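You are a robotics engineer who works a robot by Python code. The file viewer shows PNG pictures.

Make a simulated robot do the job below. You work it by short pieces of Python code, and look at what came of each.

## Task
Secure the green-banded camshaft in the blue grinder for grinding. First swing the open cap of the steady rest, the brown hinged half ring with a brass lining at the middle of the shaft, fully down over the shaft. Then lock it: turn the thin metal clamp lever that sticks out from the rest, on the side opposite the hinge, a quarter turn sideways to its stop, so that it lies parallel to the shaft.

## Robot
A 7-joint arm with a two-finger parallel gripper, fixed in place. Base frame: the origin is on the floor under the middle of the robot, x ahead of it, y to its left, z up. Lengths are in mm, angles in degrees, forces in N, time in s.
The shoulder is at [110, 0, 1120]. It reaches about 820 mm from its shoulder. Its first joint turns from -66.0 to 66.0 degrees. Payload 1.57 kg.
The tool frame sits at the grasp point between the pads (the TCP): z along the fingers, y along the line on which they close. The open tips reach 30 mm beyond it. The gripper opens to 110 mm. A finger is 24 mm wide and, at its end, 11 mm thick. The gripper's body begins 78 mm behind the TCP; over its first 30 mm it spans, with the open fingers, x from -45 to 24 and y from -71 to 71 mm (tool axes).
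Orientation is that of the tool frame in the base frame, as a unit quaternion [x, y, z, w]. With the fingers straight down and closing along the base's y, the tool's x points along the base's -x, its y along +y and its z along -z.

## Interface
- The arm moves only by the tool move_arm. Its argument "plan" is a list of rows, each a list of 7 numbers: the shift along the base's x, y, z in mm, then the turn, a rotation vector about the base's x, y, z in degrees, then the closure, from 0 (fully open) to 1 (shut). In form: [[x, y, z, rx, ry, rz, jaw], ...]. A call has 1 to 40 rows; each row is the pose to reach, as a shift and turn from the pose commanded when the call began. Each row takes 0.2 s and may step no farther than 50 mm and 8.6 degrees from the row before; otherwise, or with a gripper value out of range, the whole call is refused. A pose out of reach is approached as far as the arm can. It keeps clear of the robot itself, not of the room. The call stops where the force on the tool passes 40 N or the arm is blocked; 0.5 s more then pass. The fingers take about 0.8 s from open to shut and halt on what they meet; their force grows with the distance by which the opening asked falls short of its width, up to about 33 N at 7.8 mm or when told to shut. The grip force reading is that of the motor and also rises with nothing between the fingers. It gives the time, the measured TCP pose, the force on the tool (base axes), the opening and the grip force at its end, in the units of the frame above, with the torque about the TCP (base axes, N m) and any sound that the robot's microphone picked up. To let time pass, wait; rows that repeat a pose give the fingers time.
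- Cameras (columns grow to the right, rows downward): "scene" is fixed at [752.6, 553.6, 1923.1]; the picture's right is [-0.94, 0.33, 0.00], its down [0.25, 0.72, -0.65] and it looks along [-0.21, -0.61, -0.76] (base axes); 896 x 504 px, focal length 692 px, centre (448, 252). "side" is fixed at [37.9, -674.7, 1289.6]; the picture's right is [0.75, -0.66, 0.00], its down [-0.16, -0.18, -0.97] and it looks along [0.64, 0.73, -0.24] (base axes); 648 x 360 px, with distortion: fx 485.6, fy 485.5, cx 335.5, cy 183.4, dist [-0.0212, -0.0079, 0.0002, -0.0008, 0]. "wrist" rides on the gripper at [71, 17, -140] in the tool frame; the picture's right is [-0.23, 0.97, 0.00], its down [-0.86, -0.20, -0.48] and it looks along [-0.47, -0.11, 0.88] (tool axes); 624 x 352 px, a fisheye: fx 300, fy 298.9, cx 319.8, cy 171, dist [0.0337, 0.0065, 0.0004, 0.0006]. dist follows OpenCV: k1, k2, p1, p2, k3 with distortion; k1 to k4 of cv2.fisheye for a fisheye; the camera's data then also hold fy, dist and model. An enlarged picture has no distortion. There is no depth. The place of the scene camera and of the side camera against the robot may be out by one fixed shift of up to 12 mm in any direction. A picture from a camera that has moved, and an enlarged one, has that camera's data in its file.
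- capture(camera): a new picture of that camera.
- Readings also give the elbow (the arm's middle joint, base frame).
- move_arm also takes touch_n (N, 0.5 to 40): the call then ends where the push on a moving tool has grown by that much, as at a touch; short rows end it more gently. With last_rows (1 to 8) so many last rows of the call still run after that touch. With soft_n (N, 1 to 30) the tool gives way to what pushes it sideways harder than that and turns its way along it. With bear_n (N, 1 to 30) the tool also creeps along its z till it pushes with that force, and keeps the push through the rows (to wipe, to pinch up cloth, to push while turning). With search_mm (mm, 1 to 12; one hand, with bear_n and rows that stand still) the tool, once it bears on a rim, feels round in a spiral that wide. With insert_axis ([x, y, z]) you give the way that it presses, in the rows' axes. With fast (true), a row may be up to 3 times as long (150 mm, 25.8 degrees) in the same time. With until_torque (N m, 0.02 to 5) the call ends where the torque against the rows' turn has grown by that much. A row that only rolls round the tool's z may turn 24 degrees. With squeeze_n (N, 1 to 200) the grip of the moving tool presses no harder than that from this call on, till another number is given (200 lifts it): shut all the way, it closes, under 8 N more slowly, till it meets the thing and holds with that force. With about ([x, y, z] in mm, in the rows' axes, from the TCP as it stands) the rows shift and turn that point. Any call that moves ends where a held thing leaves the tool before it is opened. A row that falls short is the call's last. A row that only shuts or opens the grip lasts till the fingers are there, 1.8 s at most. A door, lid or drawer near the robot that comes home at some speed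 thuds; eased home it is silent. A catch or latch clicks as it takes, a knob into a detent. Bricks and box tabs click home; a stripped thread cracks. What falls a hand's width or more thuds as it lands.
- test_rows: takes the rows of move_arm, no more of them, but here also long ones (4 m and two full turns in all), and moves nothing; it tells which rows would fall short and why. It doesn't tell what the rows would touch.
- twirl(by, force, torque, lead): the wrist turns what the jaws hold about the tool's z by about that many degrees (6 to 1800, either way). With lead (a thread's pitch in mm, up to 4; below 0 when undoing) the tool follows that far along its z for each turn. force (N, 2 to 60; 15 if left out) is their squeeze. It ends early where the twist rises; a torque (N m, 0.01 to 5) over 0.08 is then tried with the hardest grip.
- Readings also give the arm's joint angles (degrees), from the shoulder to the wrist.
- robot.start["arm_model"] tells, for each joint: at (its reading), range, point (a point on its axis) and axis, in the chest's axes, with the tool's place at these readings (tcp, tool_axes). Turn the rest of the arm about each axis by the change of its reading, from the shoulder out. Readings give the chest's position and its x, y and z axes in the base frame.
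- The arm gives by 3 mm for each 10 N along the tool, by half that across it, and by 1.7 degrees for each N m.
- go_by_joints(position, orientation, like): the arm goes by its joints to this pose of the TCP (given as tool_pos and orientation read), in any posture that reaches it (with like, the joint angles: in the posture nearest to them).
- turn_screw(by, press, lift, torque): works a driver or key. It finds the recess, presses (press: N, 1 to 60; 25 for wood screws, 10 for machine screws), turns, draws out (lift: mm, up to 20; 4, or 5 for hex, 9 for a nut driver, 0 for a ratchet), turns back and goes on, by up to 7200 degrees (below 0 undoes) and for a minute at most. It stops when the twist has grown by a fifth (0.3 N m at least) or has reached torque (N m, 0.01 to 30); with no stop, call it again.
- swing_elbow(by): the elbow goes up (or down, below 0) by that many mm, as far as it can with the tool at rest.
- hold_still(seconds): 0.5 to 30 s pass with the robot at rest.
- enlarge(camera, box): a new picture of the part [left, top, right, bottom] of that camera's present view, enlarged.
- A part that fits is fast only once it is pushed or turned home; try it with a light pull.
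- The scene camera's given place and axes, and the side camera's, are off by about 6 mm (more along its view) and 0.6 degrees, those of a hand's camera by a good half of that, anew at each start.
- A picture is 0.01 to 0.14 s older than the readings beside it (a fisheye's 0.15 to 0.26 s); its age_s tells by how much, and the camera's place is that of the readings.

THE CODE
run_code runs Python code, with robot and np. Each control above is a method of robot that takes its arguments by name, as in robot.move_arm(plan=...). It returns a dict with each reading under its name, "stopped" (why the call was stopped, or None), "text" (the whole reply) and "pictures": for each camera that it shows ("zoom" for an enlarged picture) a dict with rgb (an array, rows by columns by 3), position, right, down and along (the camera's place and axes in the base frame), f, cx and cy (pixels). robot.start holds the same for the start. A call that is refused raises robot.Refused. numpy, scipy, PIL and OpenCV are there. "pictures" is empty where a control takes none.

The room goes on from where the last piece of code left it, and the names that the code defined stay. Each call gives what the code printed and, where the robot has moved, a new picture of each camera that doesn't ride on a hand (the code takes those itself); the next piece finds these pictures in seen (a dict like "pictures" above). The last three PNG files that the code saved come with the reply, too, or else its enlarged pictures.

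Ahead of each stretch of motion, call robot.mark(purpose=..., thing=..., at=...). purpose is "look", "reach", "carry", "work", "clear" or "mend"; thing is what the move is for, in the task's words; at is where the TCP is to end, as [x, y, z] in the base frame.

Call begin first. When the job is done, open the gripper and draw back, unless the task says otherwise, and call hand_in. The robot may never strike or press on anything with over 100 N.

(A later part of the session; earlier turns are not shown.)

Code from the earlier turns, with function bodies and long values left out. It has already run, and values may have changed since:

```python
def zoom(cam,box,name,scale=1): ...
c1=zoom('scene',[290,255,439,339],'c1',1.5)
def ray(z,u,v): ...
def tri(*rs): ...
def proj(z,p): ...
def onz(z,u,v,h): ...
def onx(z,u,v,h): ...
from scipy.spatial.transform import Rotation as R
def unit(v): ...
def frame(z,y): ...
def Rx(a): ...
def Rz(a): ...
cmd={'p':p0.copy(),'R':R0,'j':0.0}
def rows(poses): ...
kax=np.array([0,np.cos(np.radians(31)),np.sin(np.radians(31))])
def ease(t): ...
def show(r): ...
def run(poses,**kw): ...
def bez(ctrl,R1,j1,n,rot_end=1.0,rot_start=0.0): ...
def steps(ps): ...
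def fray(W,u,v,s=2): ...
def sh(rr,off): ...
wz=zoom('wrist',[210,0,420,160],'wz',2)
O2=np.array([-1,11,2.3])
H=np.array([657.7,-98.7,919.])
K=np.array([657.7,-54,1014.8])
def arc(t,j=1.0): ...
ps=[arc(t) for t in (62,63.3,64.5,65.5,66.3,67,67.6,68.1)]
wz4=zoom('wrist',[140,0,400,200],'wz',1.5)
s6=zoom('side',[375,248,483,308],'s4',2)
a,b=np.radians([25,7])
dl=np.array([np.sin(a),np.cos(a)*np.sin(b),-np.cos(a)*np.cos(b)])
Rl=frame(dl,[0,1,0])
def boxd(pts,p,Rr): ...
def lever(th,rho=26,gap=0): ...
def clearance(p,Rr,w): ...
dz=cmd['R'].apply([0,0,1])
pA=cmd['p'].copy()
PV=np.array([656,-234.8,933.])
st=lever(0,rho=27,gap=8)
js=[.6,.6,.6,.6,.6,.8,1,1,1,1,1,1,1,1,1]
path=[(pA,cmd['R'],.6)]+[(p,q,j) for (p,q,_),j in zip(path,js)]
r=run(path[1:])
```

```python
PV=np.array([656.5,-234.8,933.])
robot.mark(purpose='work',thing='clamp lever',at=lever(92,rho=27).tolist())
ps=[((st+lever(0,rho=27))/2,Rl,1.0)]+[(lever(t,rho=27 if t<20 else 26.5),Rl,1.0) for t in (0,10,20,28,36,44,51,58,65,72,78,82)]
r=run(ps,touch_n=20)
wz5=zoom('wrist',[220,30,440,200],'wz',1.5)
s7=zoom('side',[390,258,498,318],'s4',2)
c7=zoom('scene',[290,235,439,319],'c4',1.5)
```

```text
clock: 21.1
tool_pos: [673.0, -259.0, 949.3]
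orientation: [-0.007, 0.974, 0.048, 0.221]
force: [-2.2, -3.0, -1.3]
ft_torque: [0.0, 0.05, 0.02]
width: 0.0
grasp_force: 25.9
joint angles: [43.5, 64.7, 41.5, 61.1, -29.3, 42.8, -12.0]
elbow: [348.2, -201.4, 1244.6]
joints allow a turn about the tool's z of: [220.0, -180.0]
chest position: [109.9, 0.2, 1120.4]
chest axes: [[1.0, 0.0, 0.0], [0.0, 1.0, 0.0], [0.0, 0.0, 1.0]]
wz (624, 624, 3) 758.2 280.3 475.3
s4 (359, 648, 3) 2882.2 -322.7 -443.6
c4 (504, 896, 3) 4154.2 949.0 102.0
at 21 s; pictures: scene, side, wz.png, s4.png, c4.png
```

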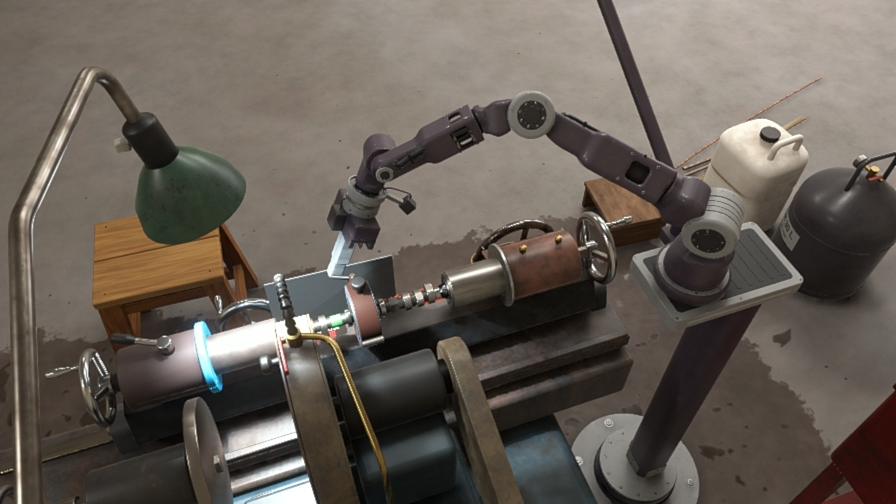

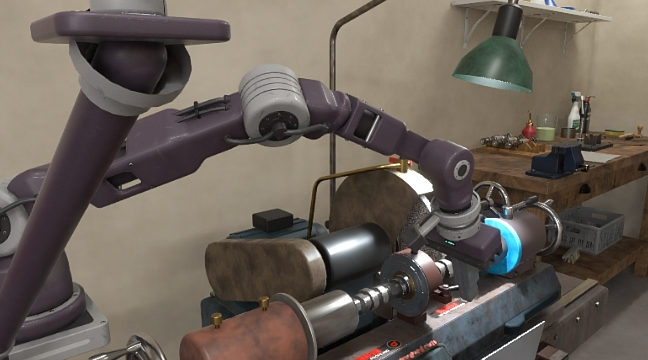

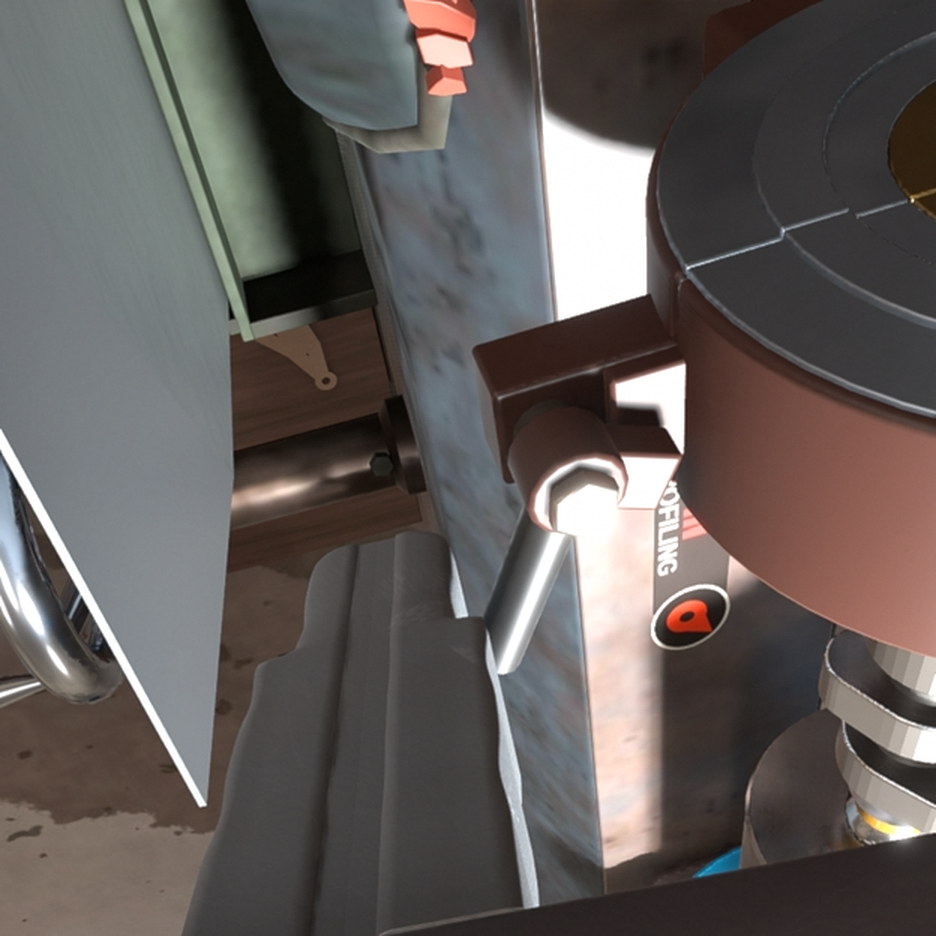

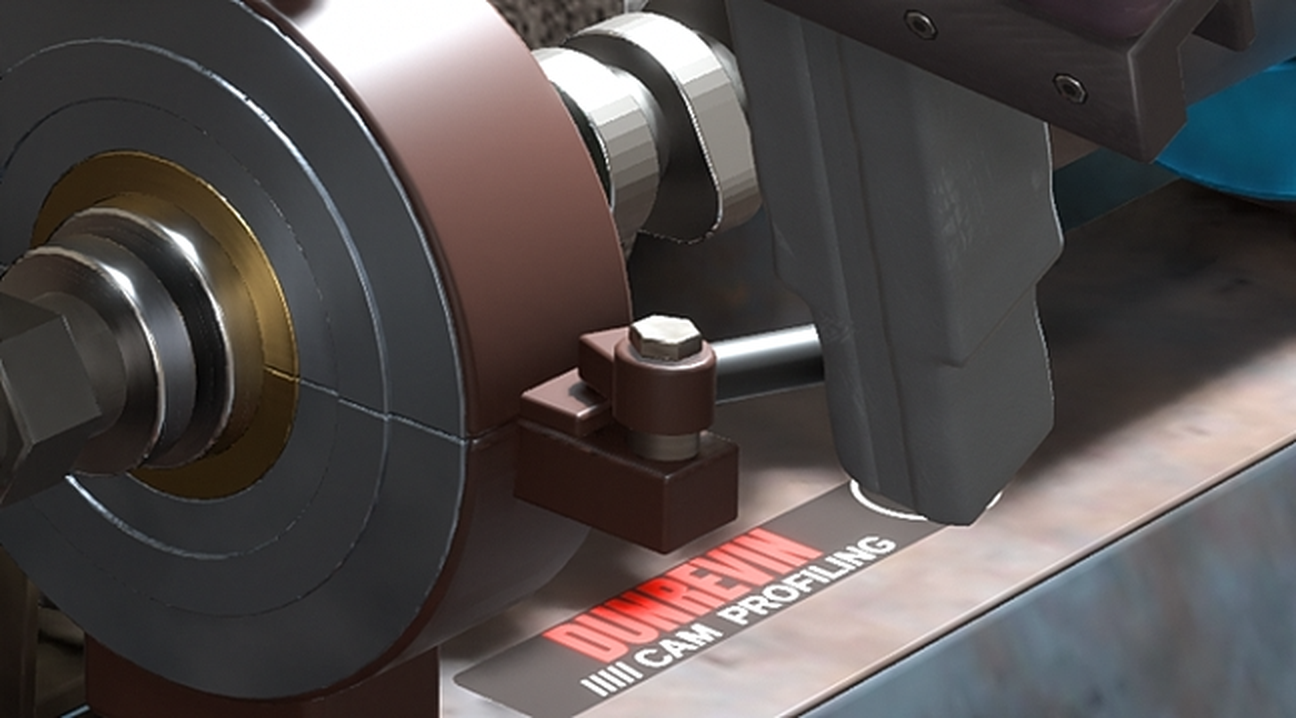

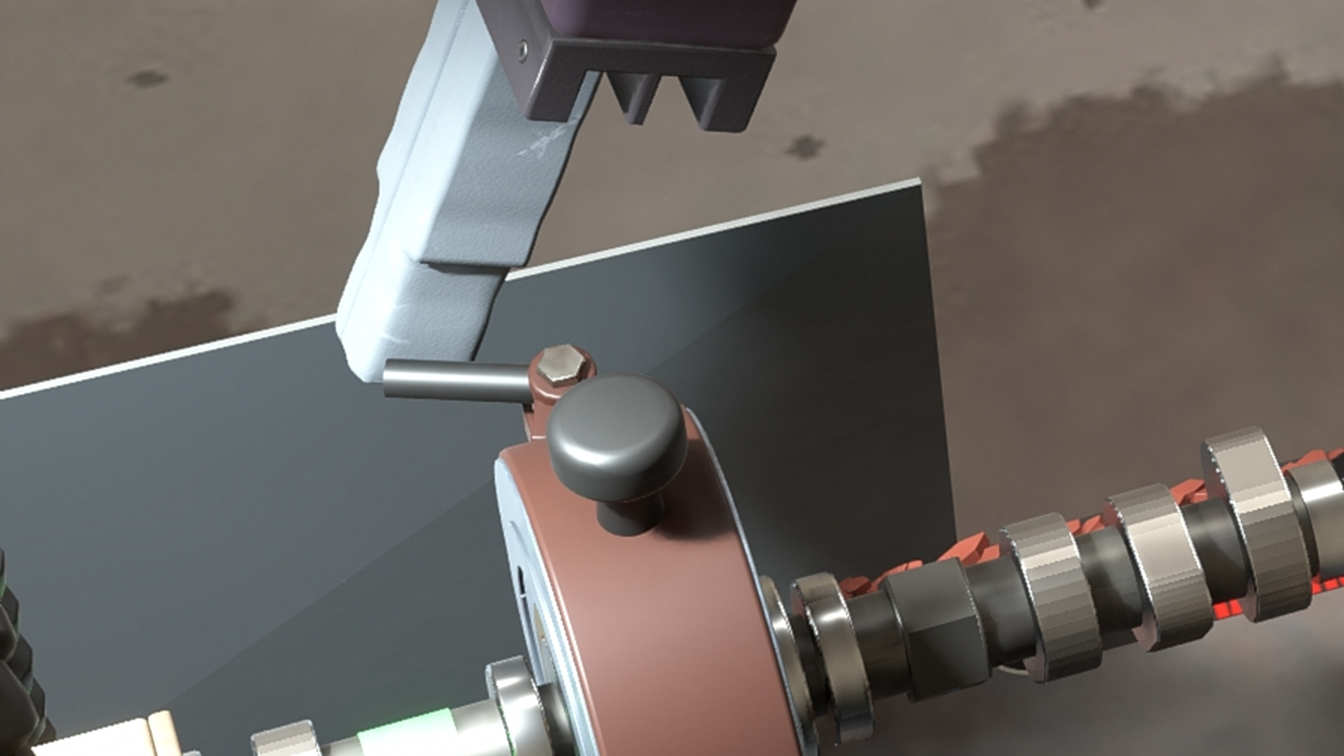

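```python
u=onz(c7,386,378,930)-onz(c7,528,384,930);print('angle',np.degrees(np.arctan2(u[0],-u[1])))
zc=cmd['p'][2]
ps=[(np.array([x,y,zc]),Rl,1.0) for x,y in ((675.5,-256),(676.8,-253.5),(677.7,-251.2),(678.3,-249.3),(678.6,-247.8),(678.7,-246.5),(678.7,-245.3),(678.7,-244.2),(678.7,-243.2))]
r=run(ps,touch_n=8)
wz5=zoom('wrist',[220,30,440,200],'wz',1.5)
s7=zoom('side',[390,258,498,318],'s4',2)
c7=zoom('scene',[290,235,439,319],'c4',1.5)
```

```text
angle 67.63354178539394
clock: 23.2
tool_pos: [680.7, -247.0, 948.1]
orientation: [-0.007, 0.974, 0.049, 0.221]
force: [0.2, -3.3, -1.6]
ft_torque: [-0.13, 0.02, -0.08]
width: 0.0
grasp_force: 25.4
joint angles: [41.9, 64.1, 40.4, 62.5, -29.1, 41.2, -10.2]
elbow: [353.3, -196.0, 1247.4]
joints allow a turn about the tool's z of: [220.0, -180.0]
chest position: [110.0, 0.2, 1120.4]
chest axes: [[1.0, 0.0, -0.0001], [0.0, 1.0, 0.0001], [0.0001, -0.0001, 1.0]]
wz (624, 624, 3) 758.2 280.3 475.3
s4 (359, 648, 3) 2882.2 -322.7 -443.6
c4 (504, 896, 3) 4154.2 949.0 102.0
at 23 s; pictures: scene, side, wz.png, s4.png, c4.png
```

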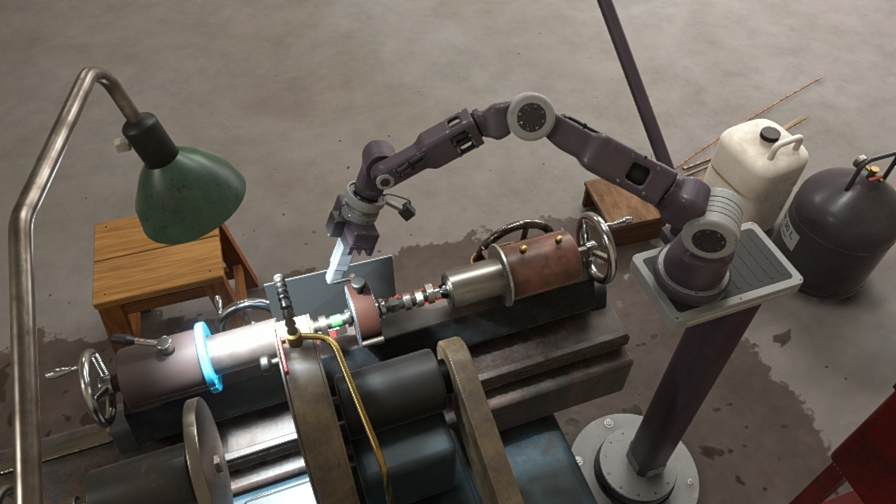

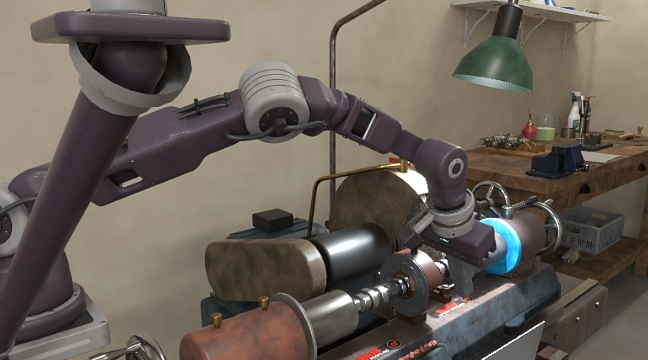

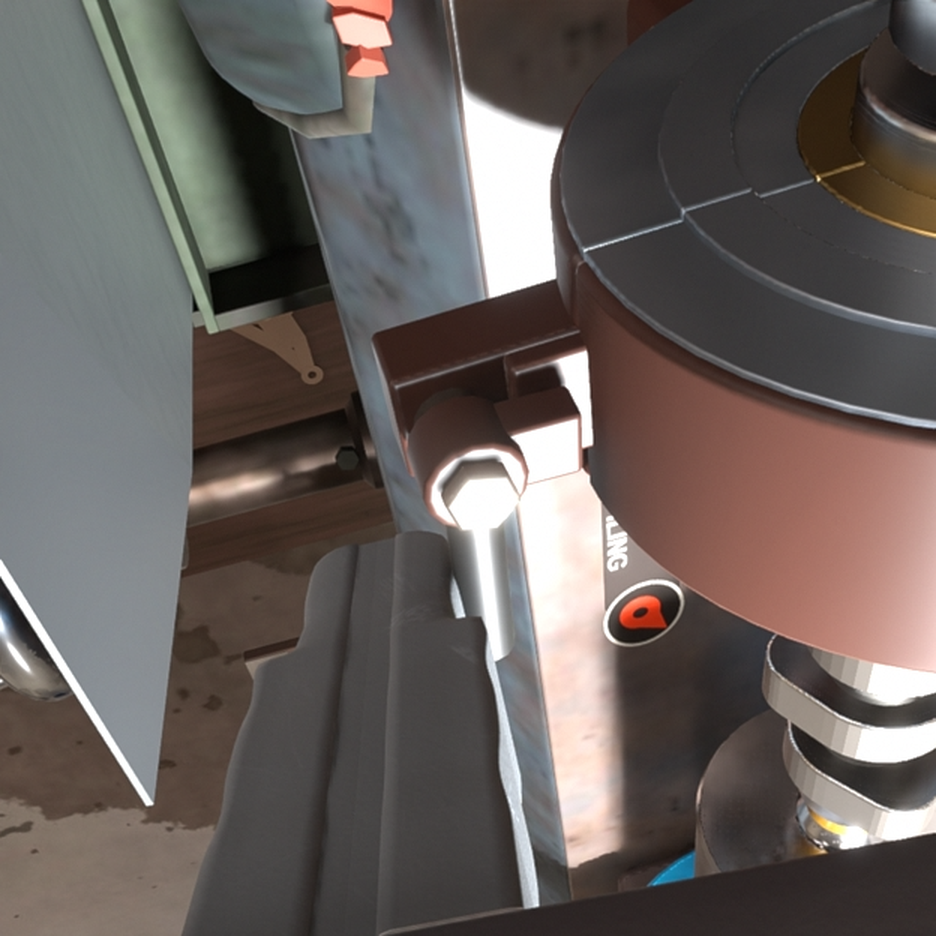

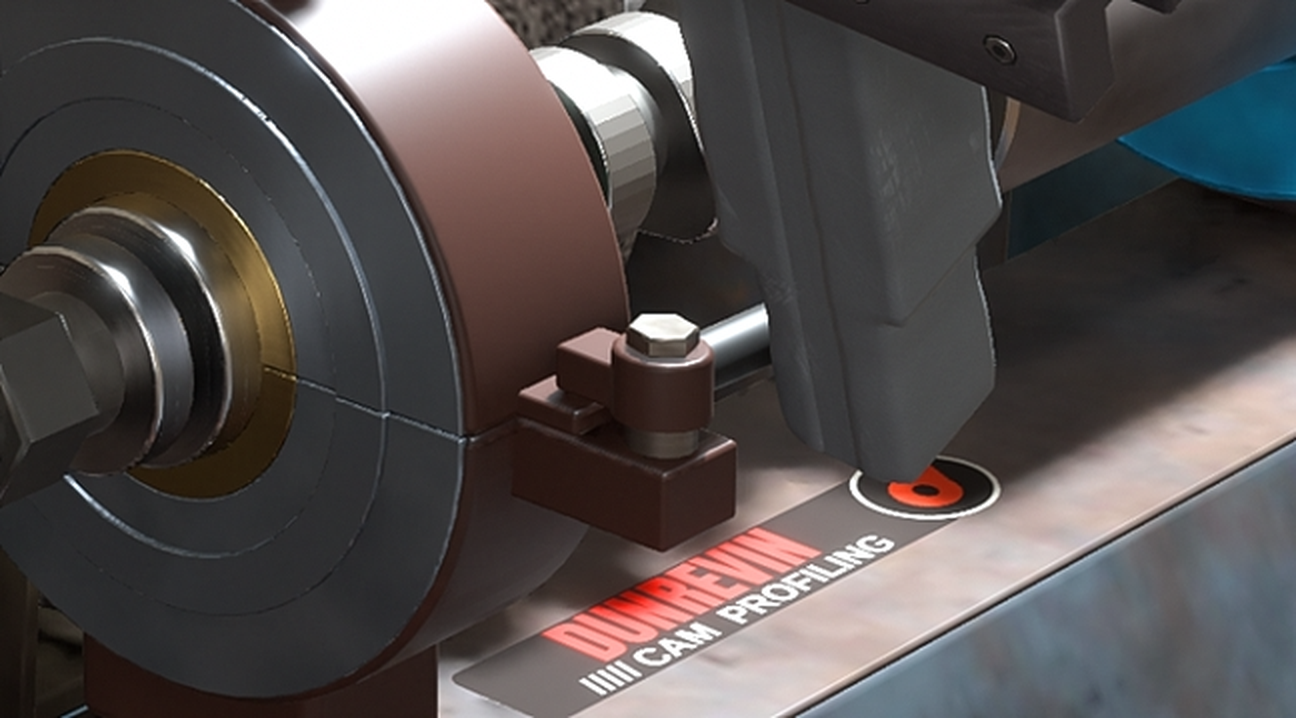

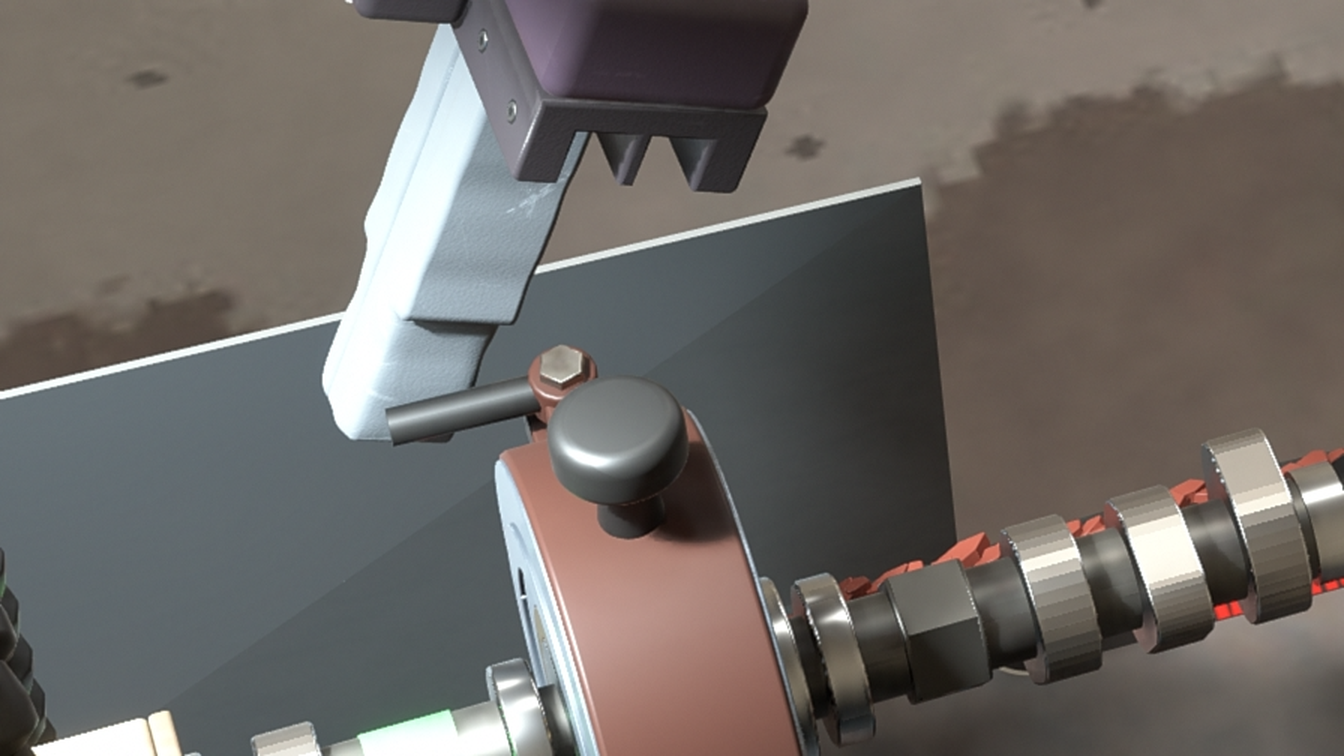

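```python
u=onz(c7,390,427,930)-onz(c7,532,396,930);print('angle',np.degrees(np.arctan2(u[0],-u[1])))
pc=cmd['p'].copy()
ps=[(pc+[0,dy,0],Rl,1.0) for dy in (.8,1.6,2.4,3.2,4.0,4.8)]
r=run(ps,touch_n=6)
wz5=zoom('wrist',[220,30,440,200],'wz',1.5)
c7=zoom('scene',[290,235,439,319],'c4',1.5)
```

```text
angle 86.58276875557378
clock: 25.1
tool_pos: [679.8, -246.0, 947.6]
orientation: [-0.007, 0.974, 0.044, 0.221]
force: [-0.3, -3.0, -0.1]
ft_torque: [-0.03, -0.01, -0.03]
width: 0.0
grasp_force: 25.6
joint angles: [41.5, 63.6, 39.6, 63.3, -29.1, 40.4, -9.6]
elbow: [354.8, -194.2, 1250.1]
joints allow a turn about the tool's z of: [220.0, -180.0]
chest position: [109.9, 0.3, 1120.4]
chest axes: [[1.0, 0.0, 0.0], [0.0, 1.0, 0.0], [0.0, 0.0, 1.0]]
stopped in row 6: the force on the tool changed by as much as was asked; the commanded pose now lies on the row's line, as far along as the tool got
wz (624, 624, 3) 758.2 280.3 475.3
c4 (504, 896, 3) 4154.2 949.0 102.0
at 25 s; pictures: scene, side, wz.png, c4.png
```

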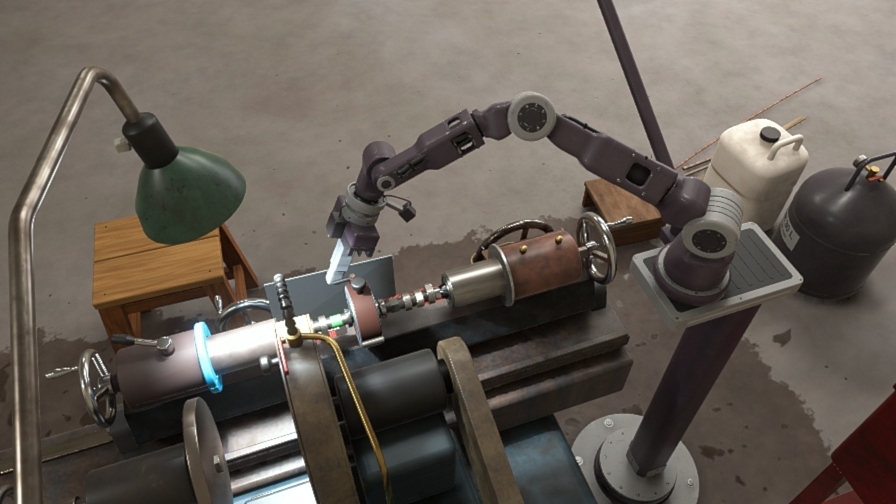

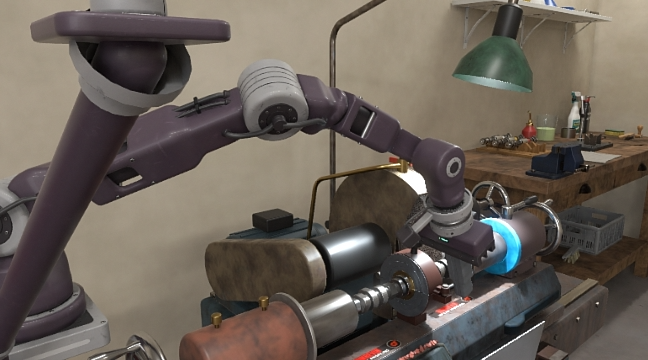

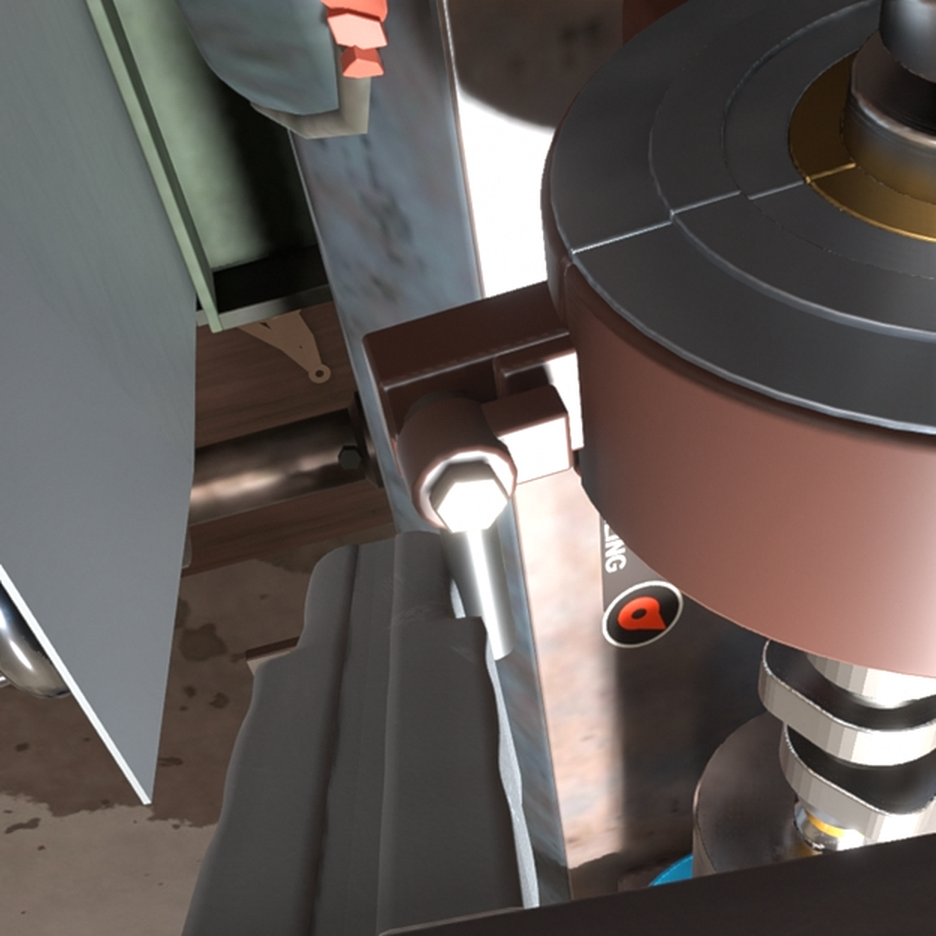

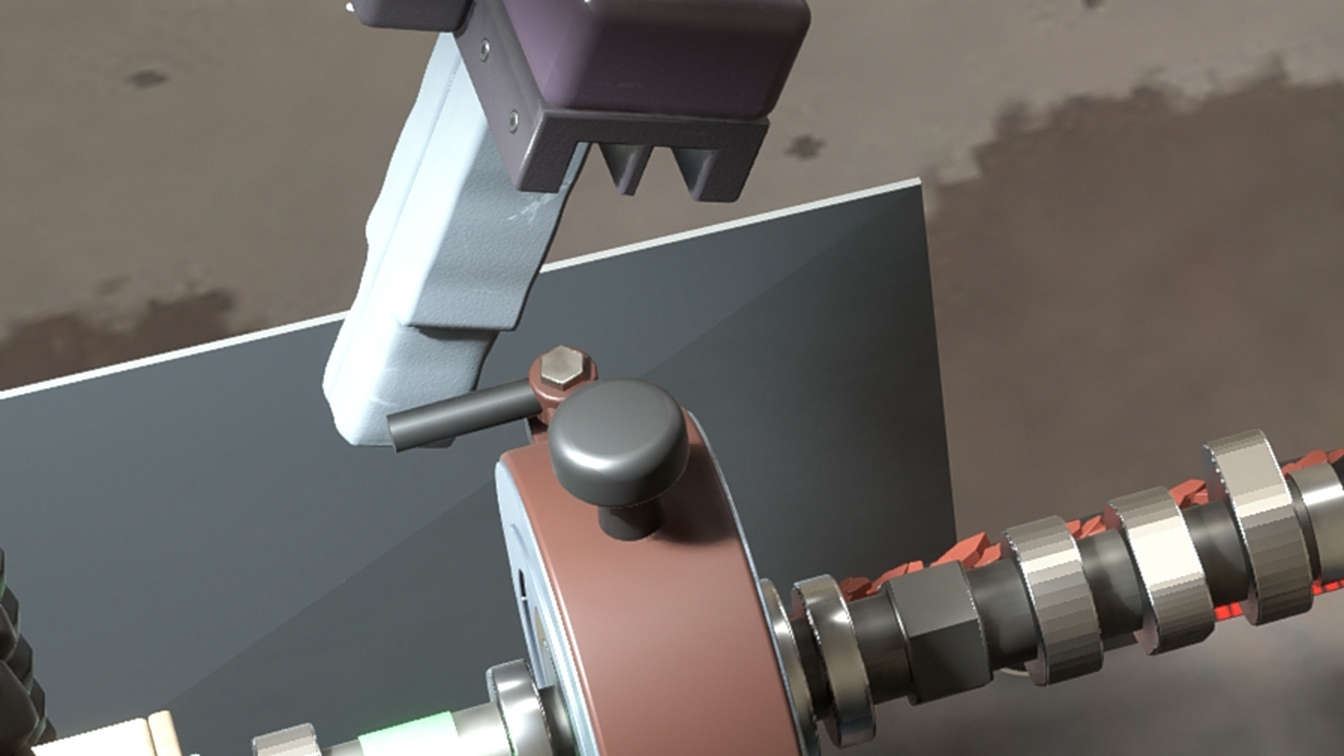

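```python
def ang(z,a,b,h):
    u=onz(z,*a,h)-onz(z,*b,h);return np.degrees(np.arctan2(u[0],-u[1]))
print('lever',ang(c7,(392,433),(533,398),930),'initial',ang(c1,(516,60),(547,157),930),'shaft',ang(c1,(230,617),(1320,322),919))
print('wrist lever',ang(wz5,(496,650),(474,535),937),'table edge',ang(wz5,(567,890),(441,5),850))
end=np.array([590,-275,1090.])
pc=cmd['p'].copy()
back=bez([pc+[0,-28,6],pc+[-25,-32,85],end],Rl,1.0,12)
js=[1,1,1,1,1,1,1,.75,.5,.25,0,0]
back=[(p,q,j) for (p,q,_),j in zip(back,js)]
for p,q,j in back:print(p,clearance(p,q,110*(1-j)))
print(steps(back),robot.test_rows(plan=rows(back))['text'])
```

```text
lever 88.68391366769981 initial -0.4882289692941937 shaft 89.48771414582741
wrist lever 89.93829073627089 table edge 89.69701423453222
[ 679.8 -247.6  948. ] [19.8 20.5 11.5  5.9]
[ 679.4 -251.8  950.1] [23.8 24.1 12.   7.8]
[ 677.9 -257.4  955.4] [29.3 31.7 12.9 11.1]
[ 674.5 -263.2  965.3] [36.  43.9 14.2 15. ]
[ 668.4 -268.3  980.3] [44.4 60.8 16.4 18.7]
[ 659.2 -272.1  999.5] [55.2 78.6 30.5 32.1]
[ 647.  -274.5 1021.1] [68.3 78.4 52.3 52.9]
[ 632.6 -275.6 1042.6] [74.  68.  76.7 74.5]
[ 617.5 -275.8 1061.9] [ 84.4  67.6 101.   97.1]
[ 603.8 -275.5 1076.9] [ 96.1  73.8 122.  117.3]
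[ 593.8 -275.2 1086.6] [105.2  80.2 137.6 132.7]
[ 590. -275. 1090.] [109.8  84.6 141.9 137.5]
(np.float64(25.94011449483225), np.float64(0.1664300948563348)) every row is in reach
at 25 s; pictures: scene, side
```

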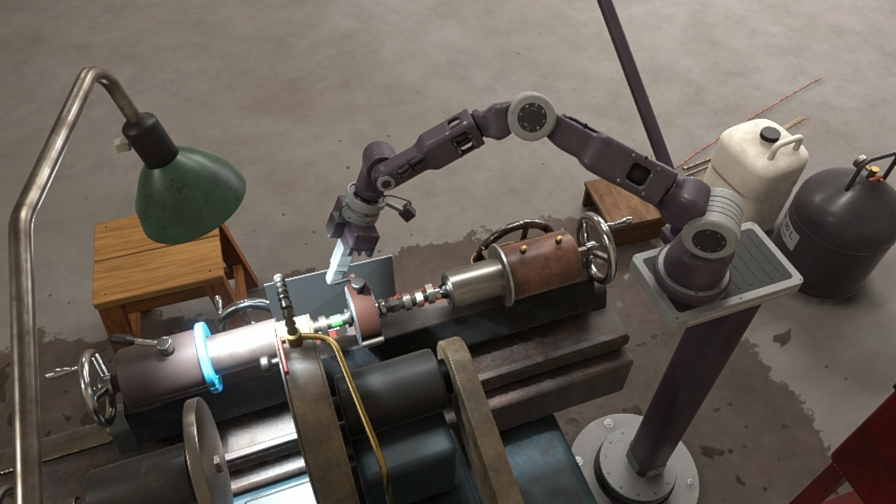

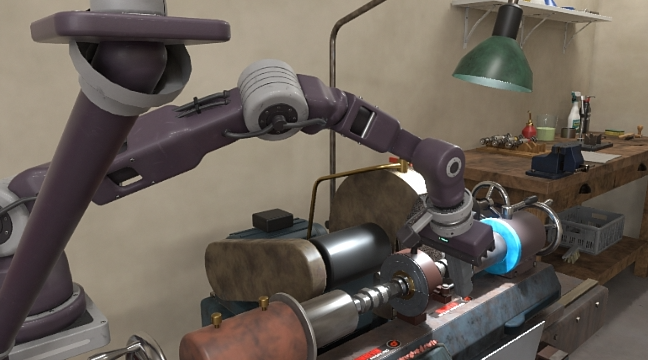

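```python
robot.mark(purpose='clear',thing='clamp lever',at=end.tolist())
r=run(back)
s8=zoom('side',[365,232,495,318],'s4',2)
c8=zoom('scene',[290,255,439,339],'c4',1.5)
```

```text
clock: 28.0
tool_pos: [593.1, -274.3, 1091.0]
orientation: [-0.014, 0.974, 0.06, 0.218]
force: [0.1, -0.2, 2.0]
ft_torque: [0.01, -0.01, 0.02]
width: 110.0
grasp_force: 0.1
joint angles: [55.4, 45.0, 45.9, 69.7, -16.7, 54.9, -19.5]
elbow: [269.3, -198.6, 1345.6]
joints allow a turn about the tool's z of: [220.0, -160.0]
chest position: [109.9, 0.3, 1120.4]
chest axes: [[1.0, 0.0, 0.0], [0.0, 1.0, 0.0], [0.0, 0.0, 1.0]]
s4 (359, 648, 3) 2014.2 -69.9 -201.8
c4 (504, 896, 3) 4154.2 949.0 -18.0
at 28 s; pictures: scene, side, s4.png, c4.png
```

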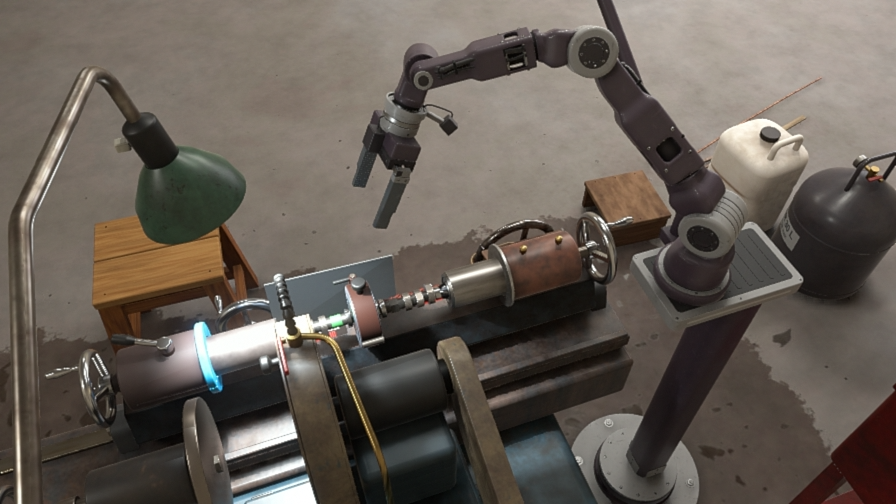

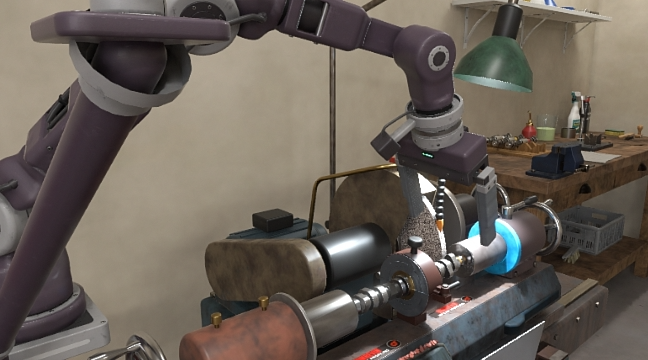

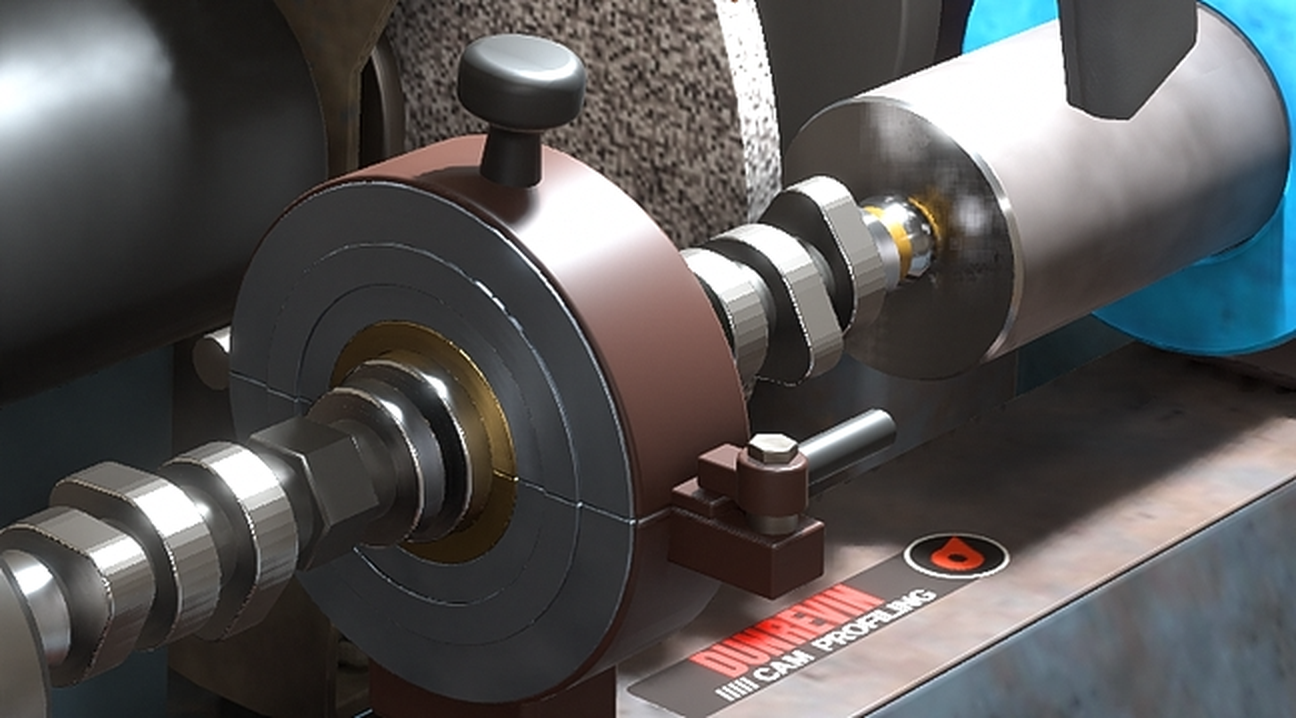

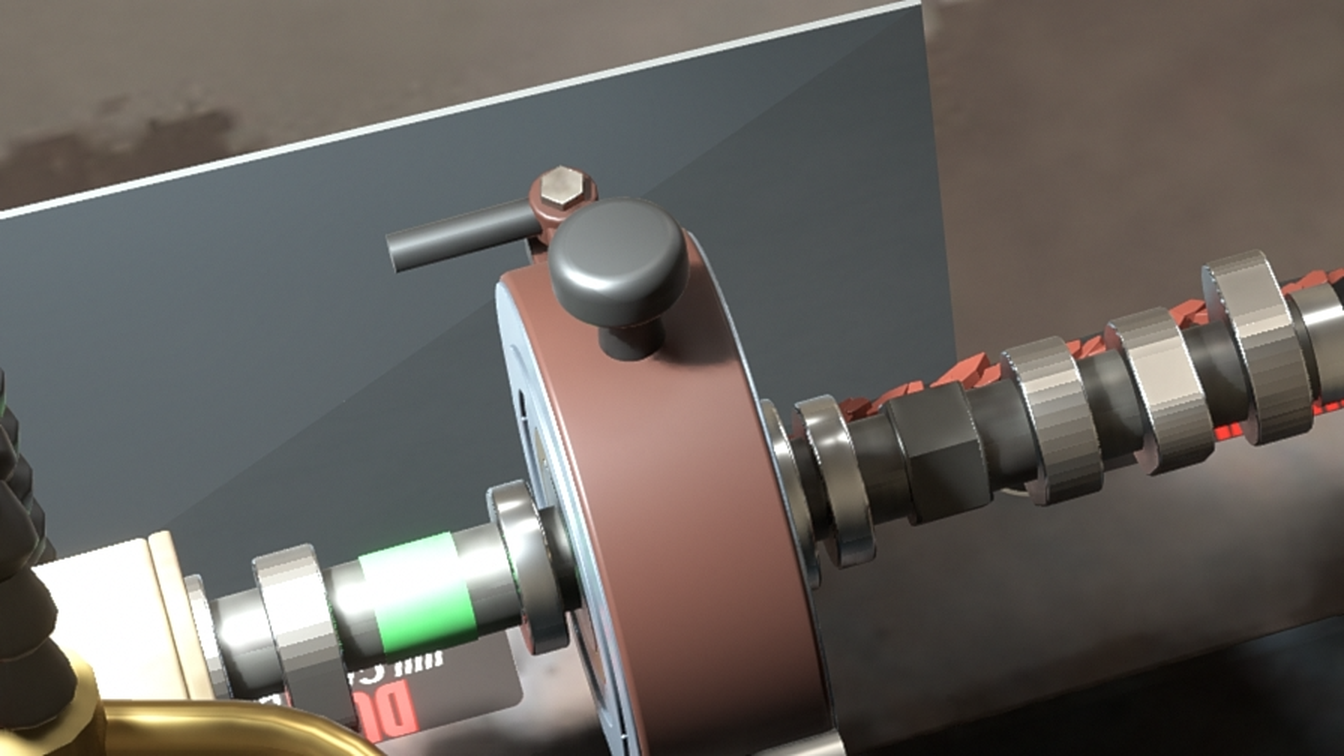

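Request:
hand_in()

```text
Handed in.
```

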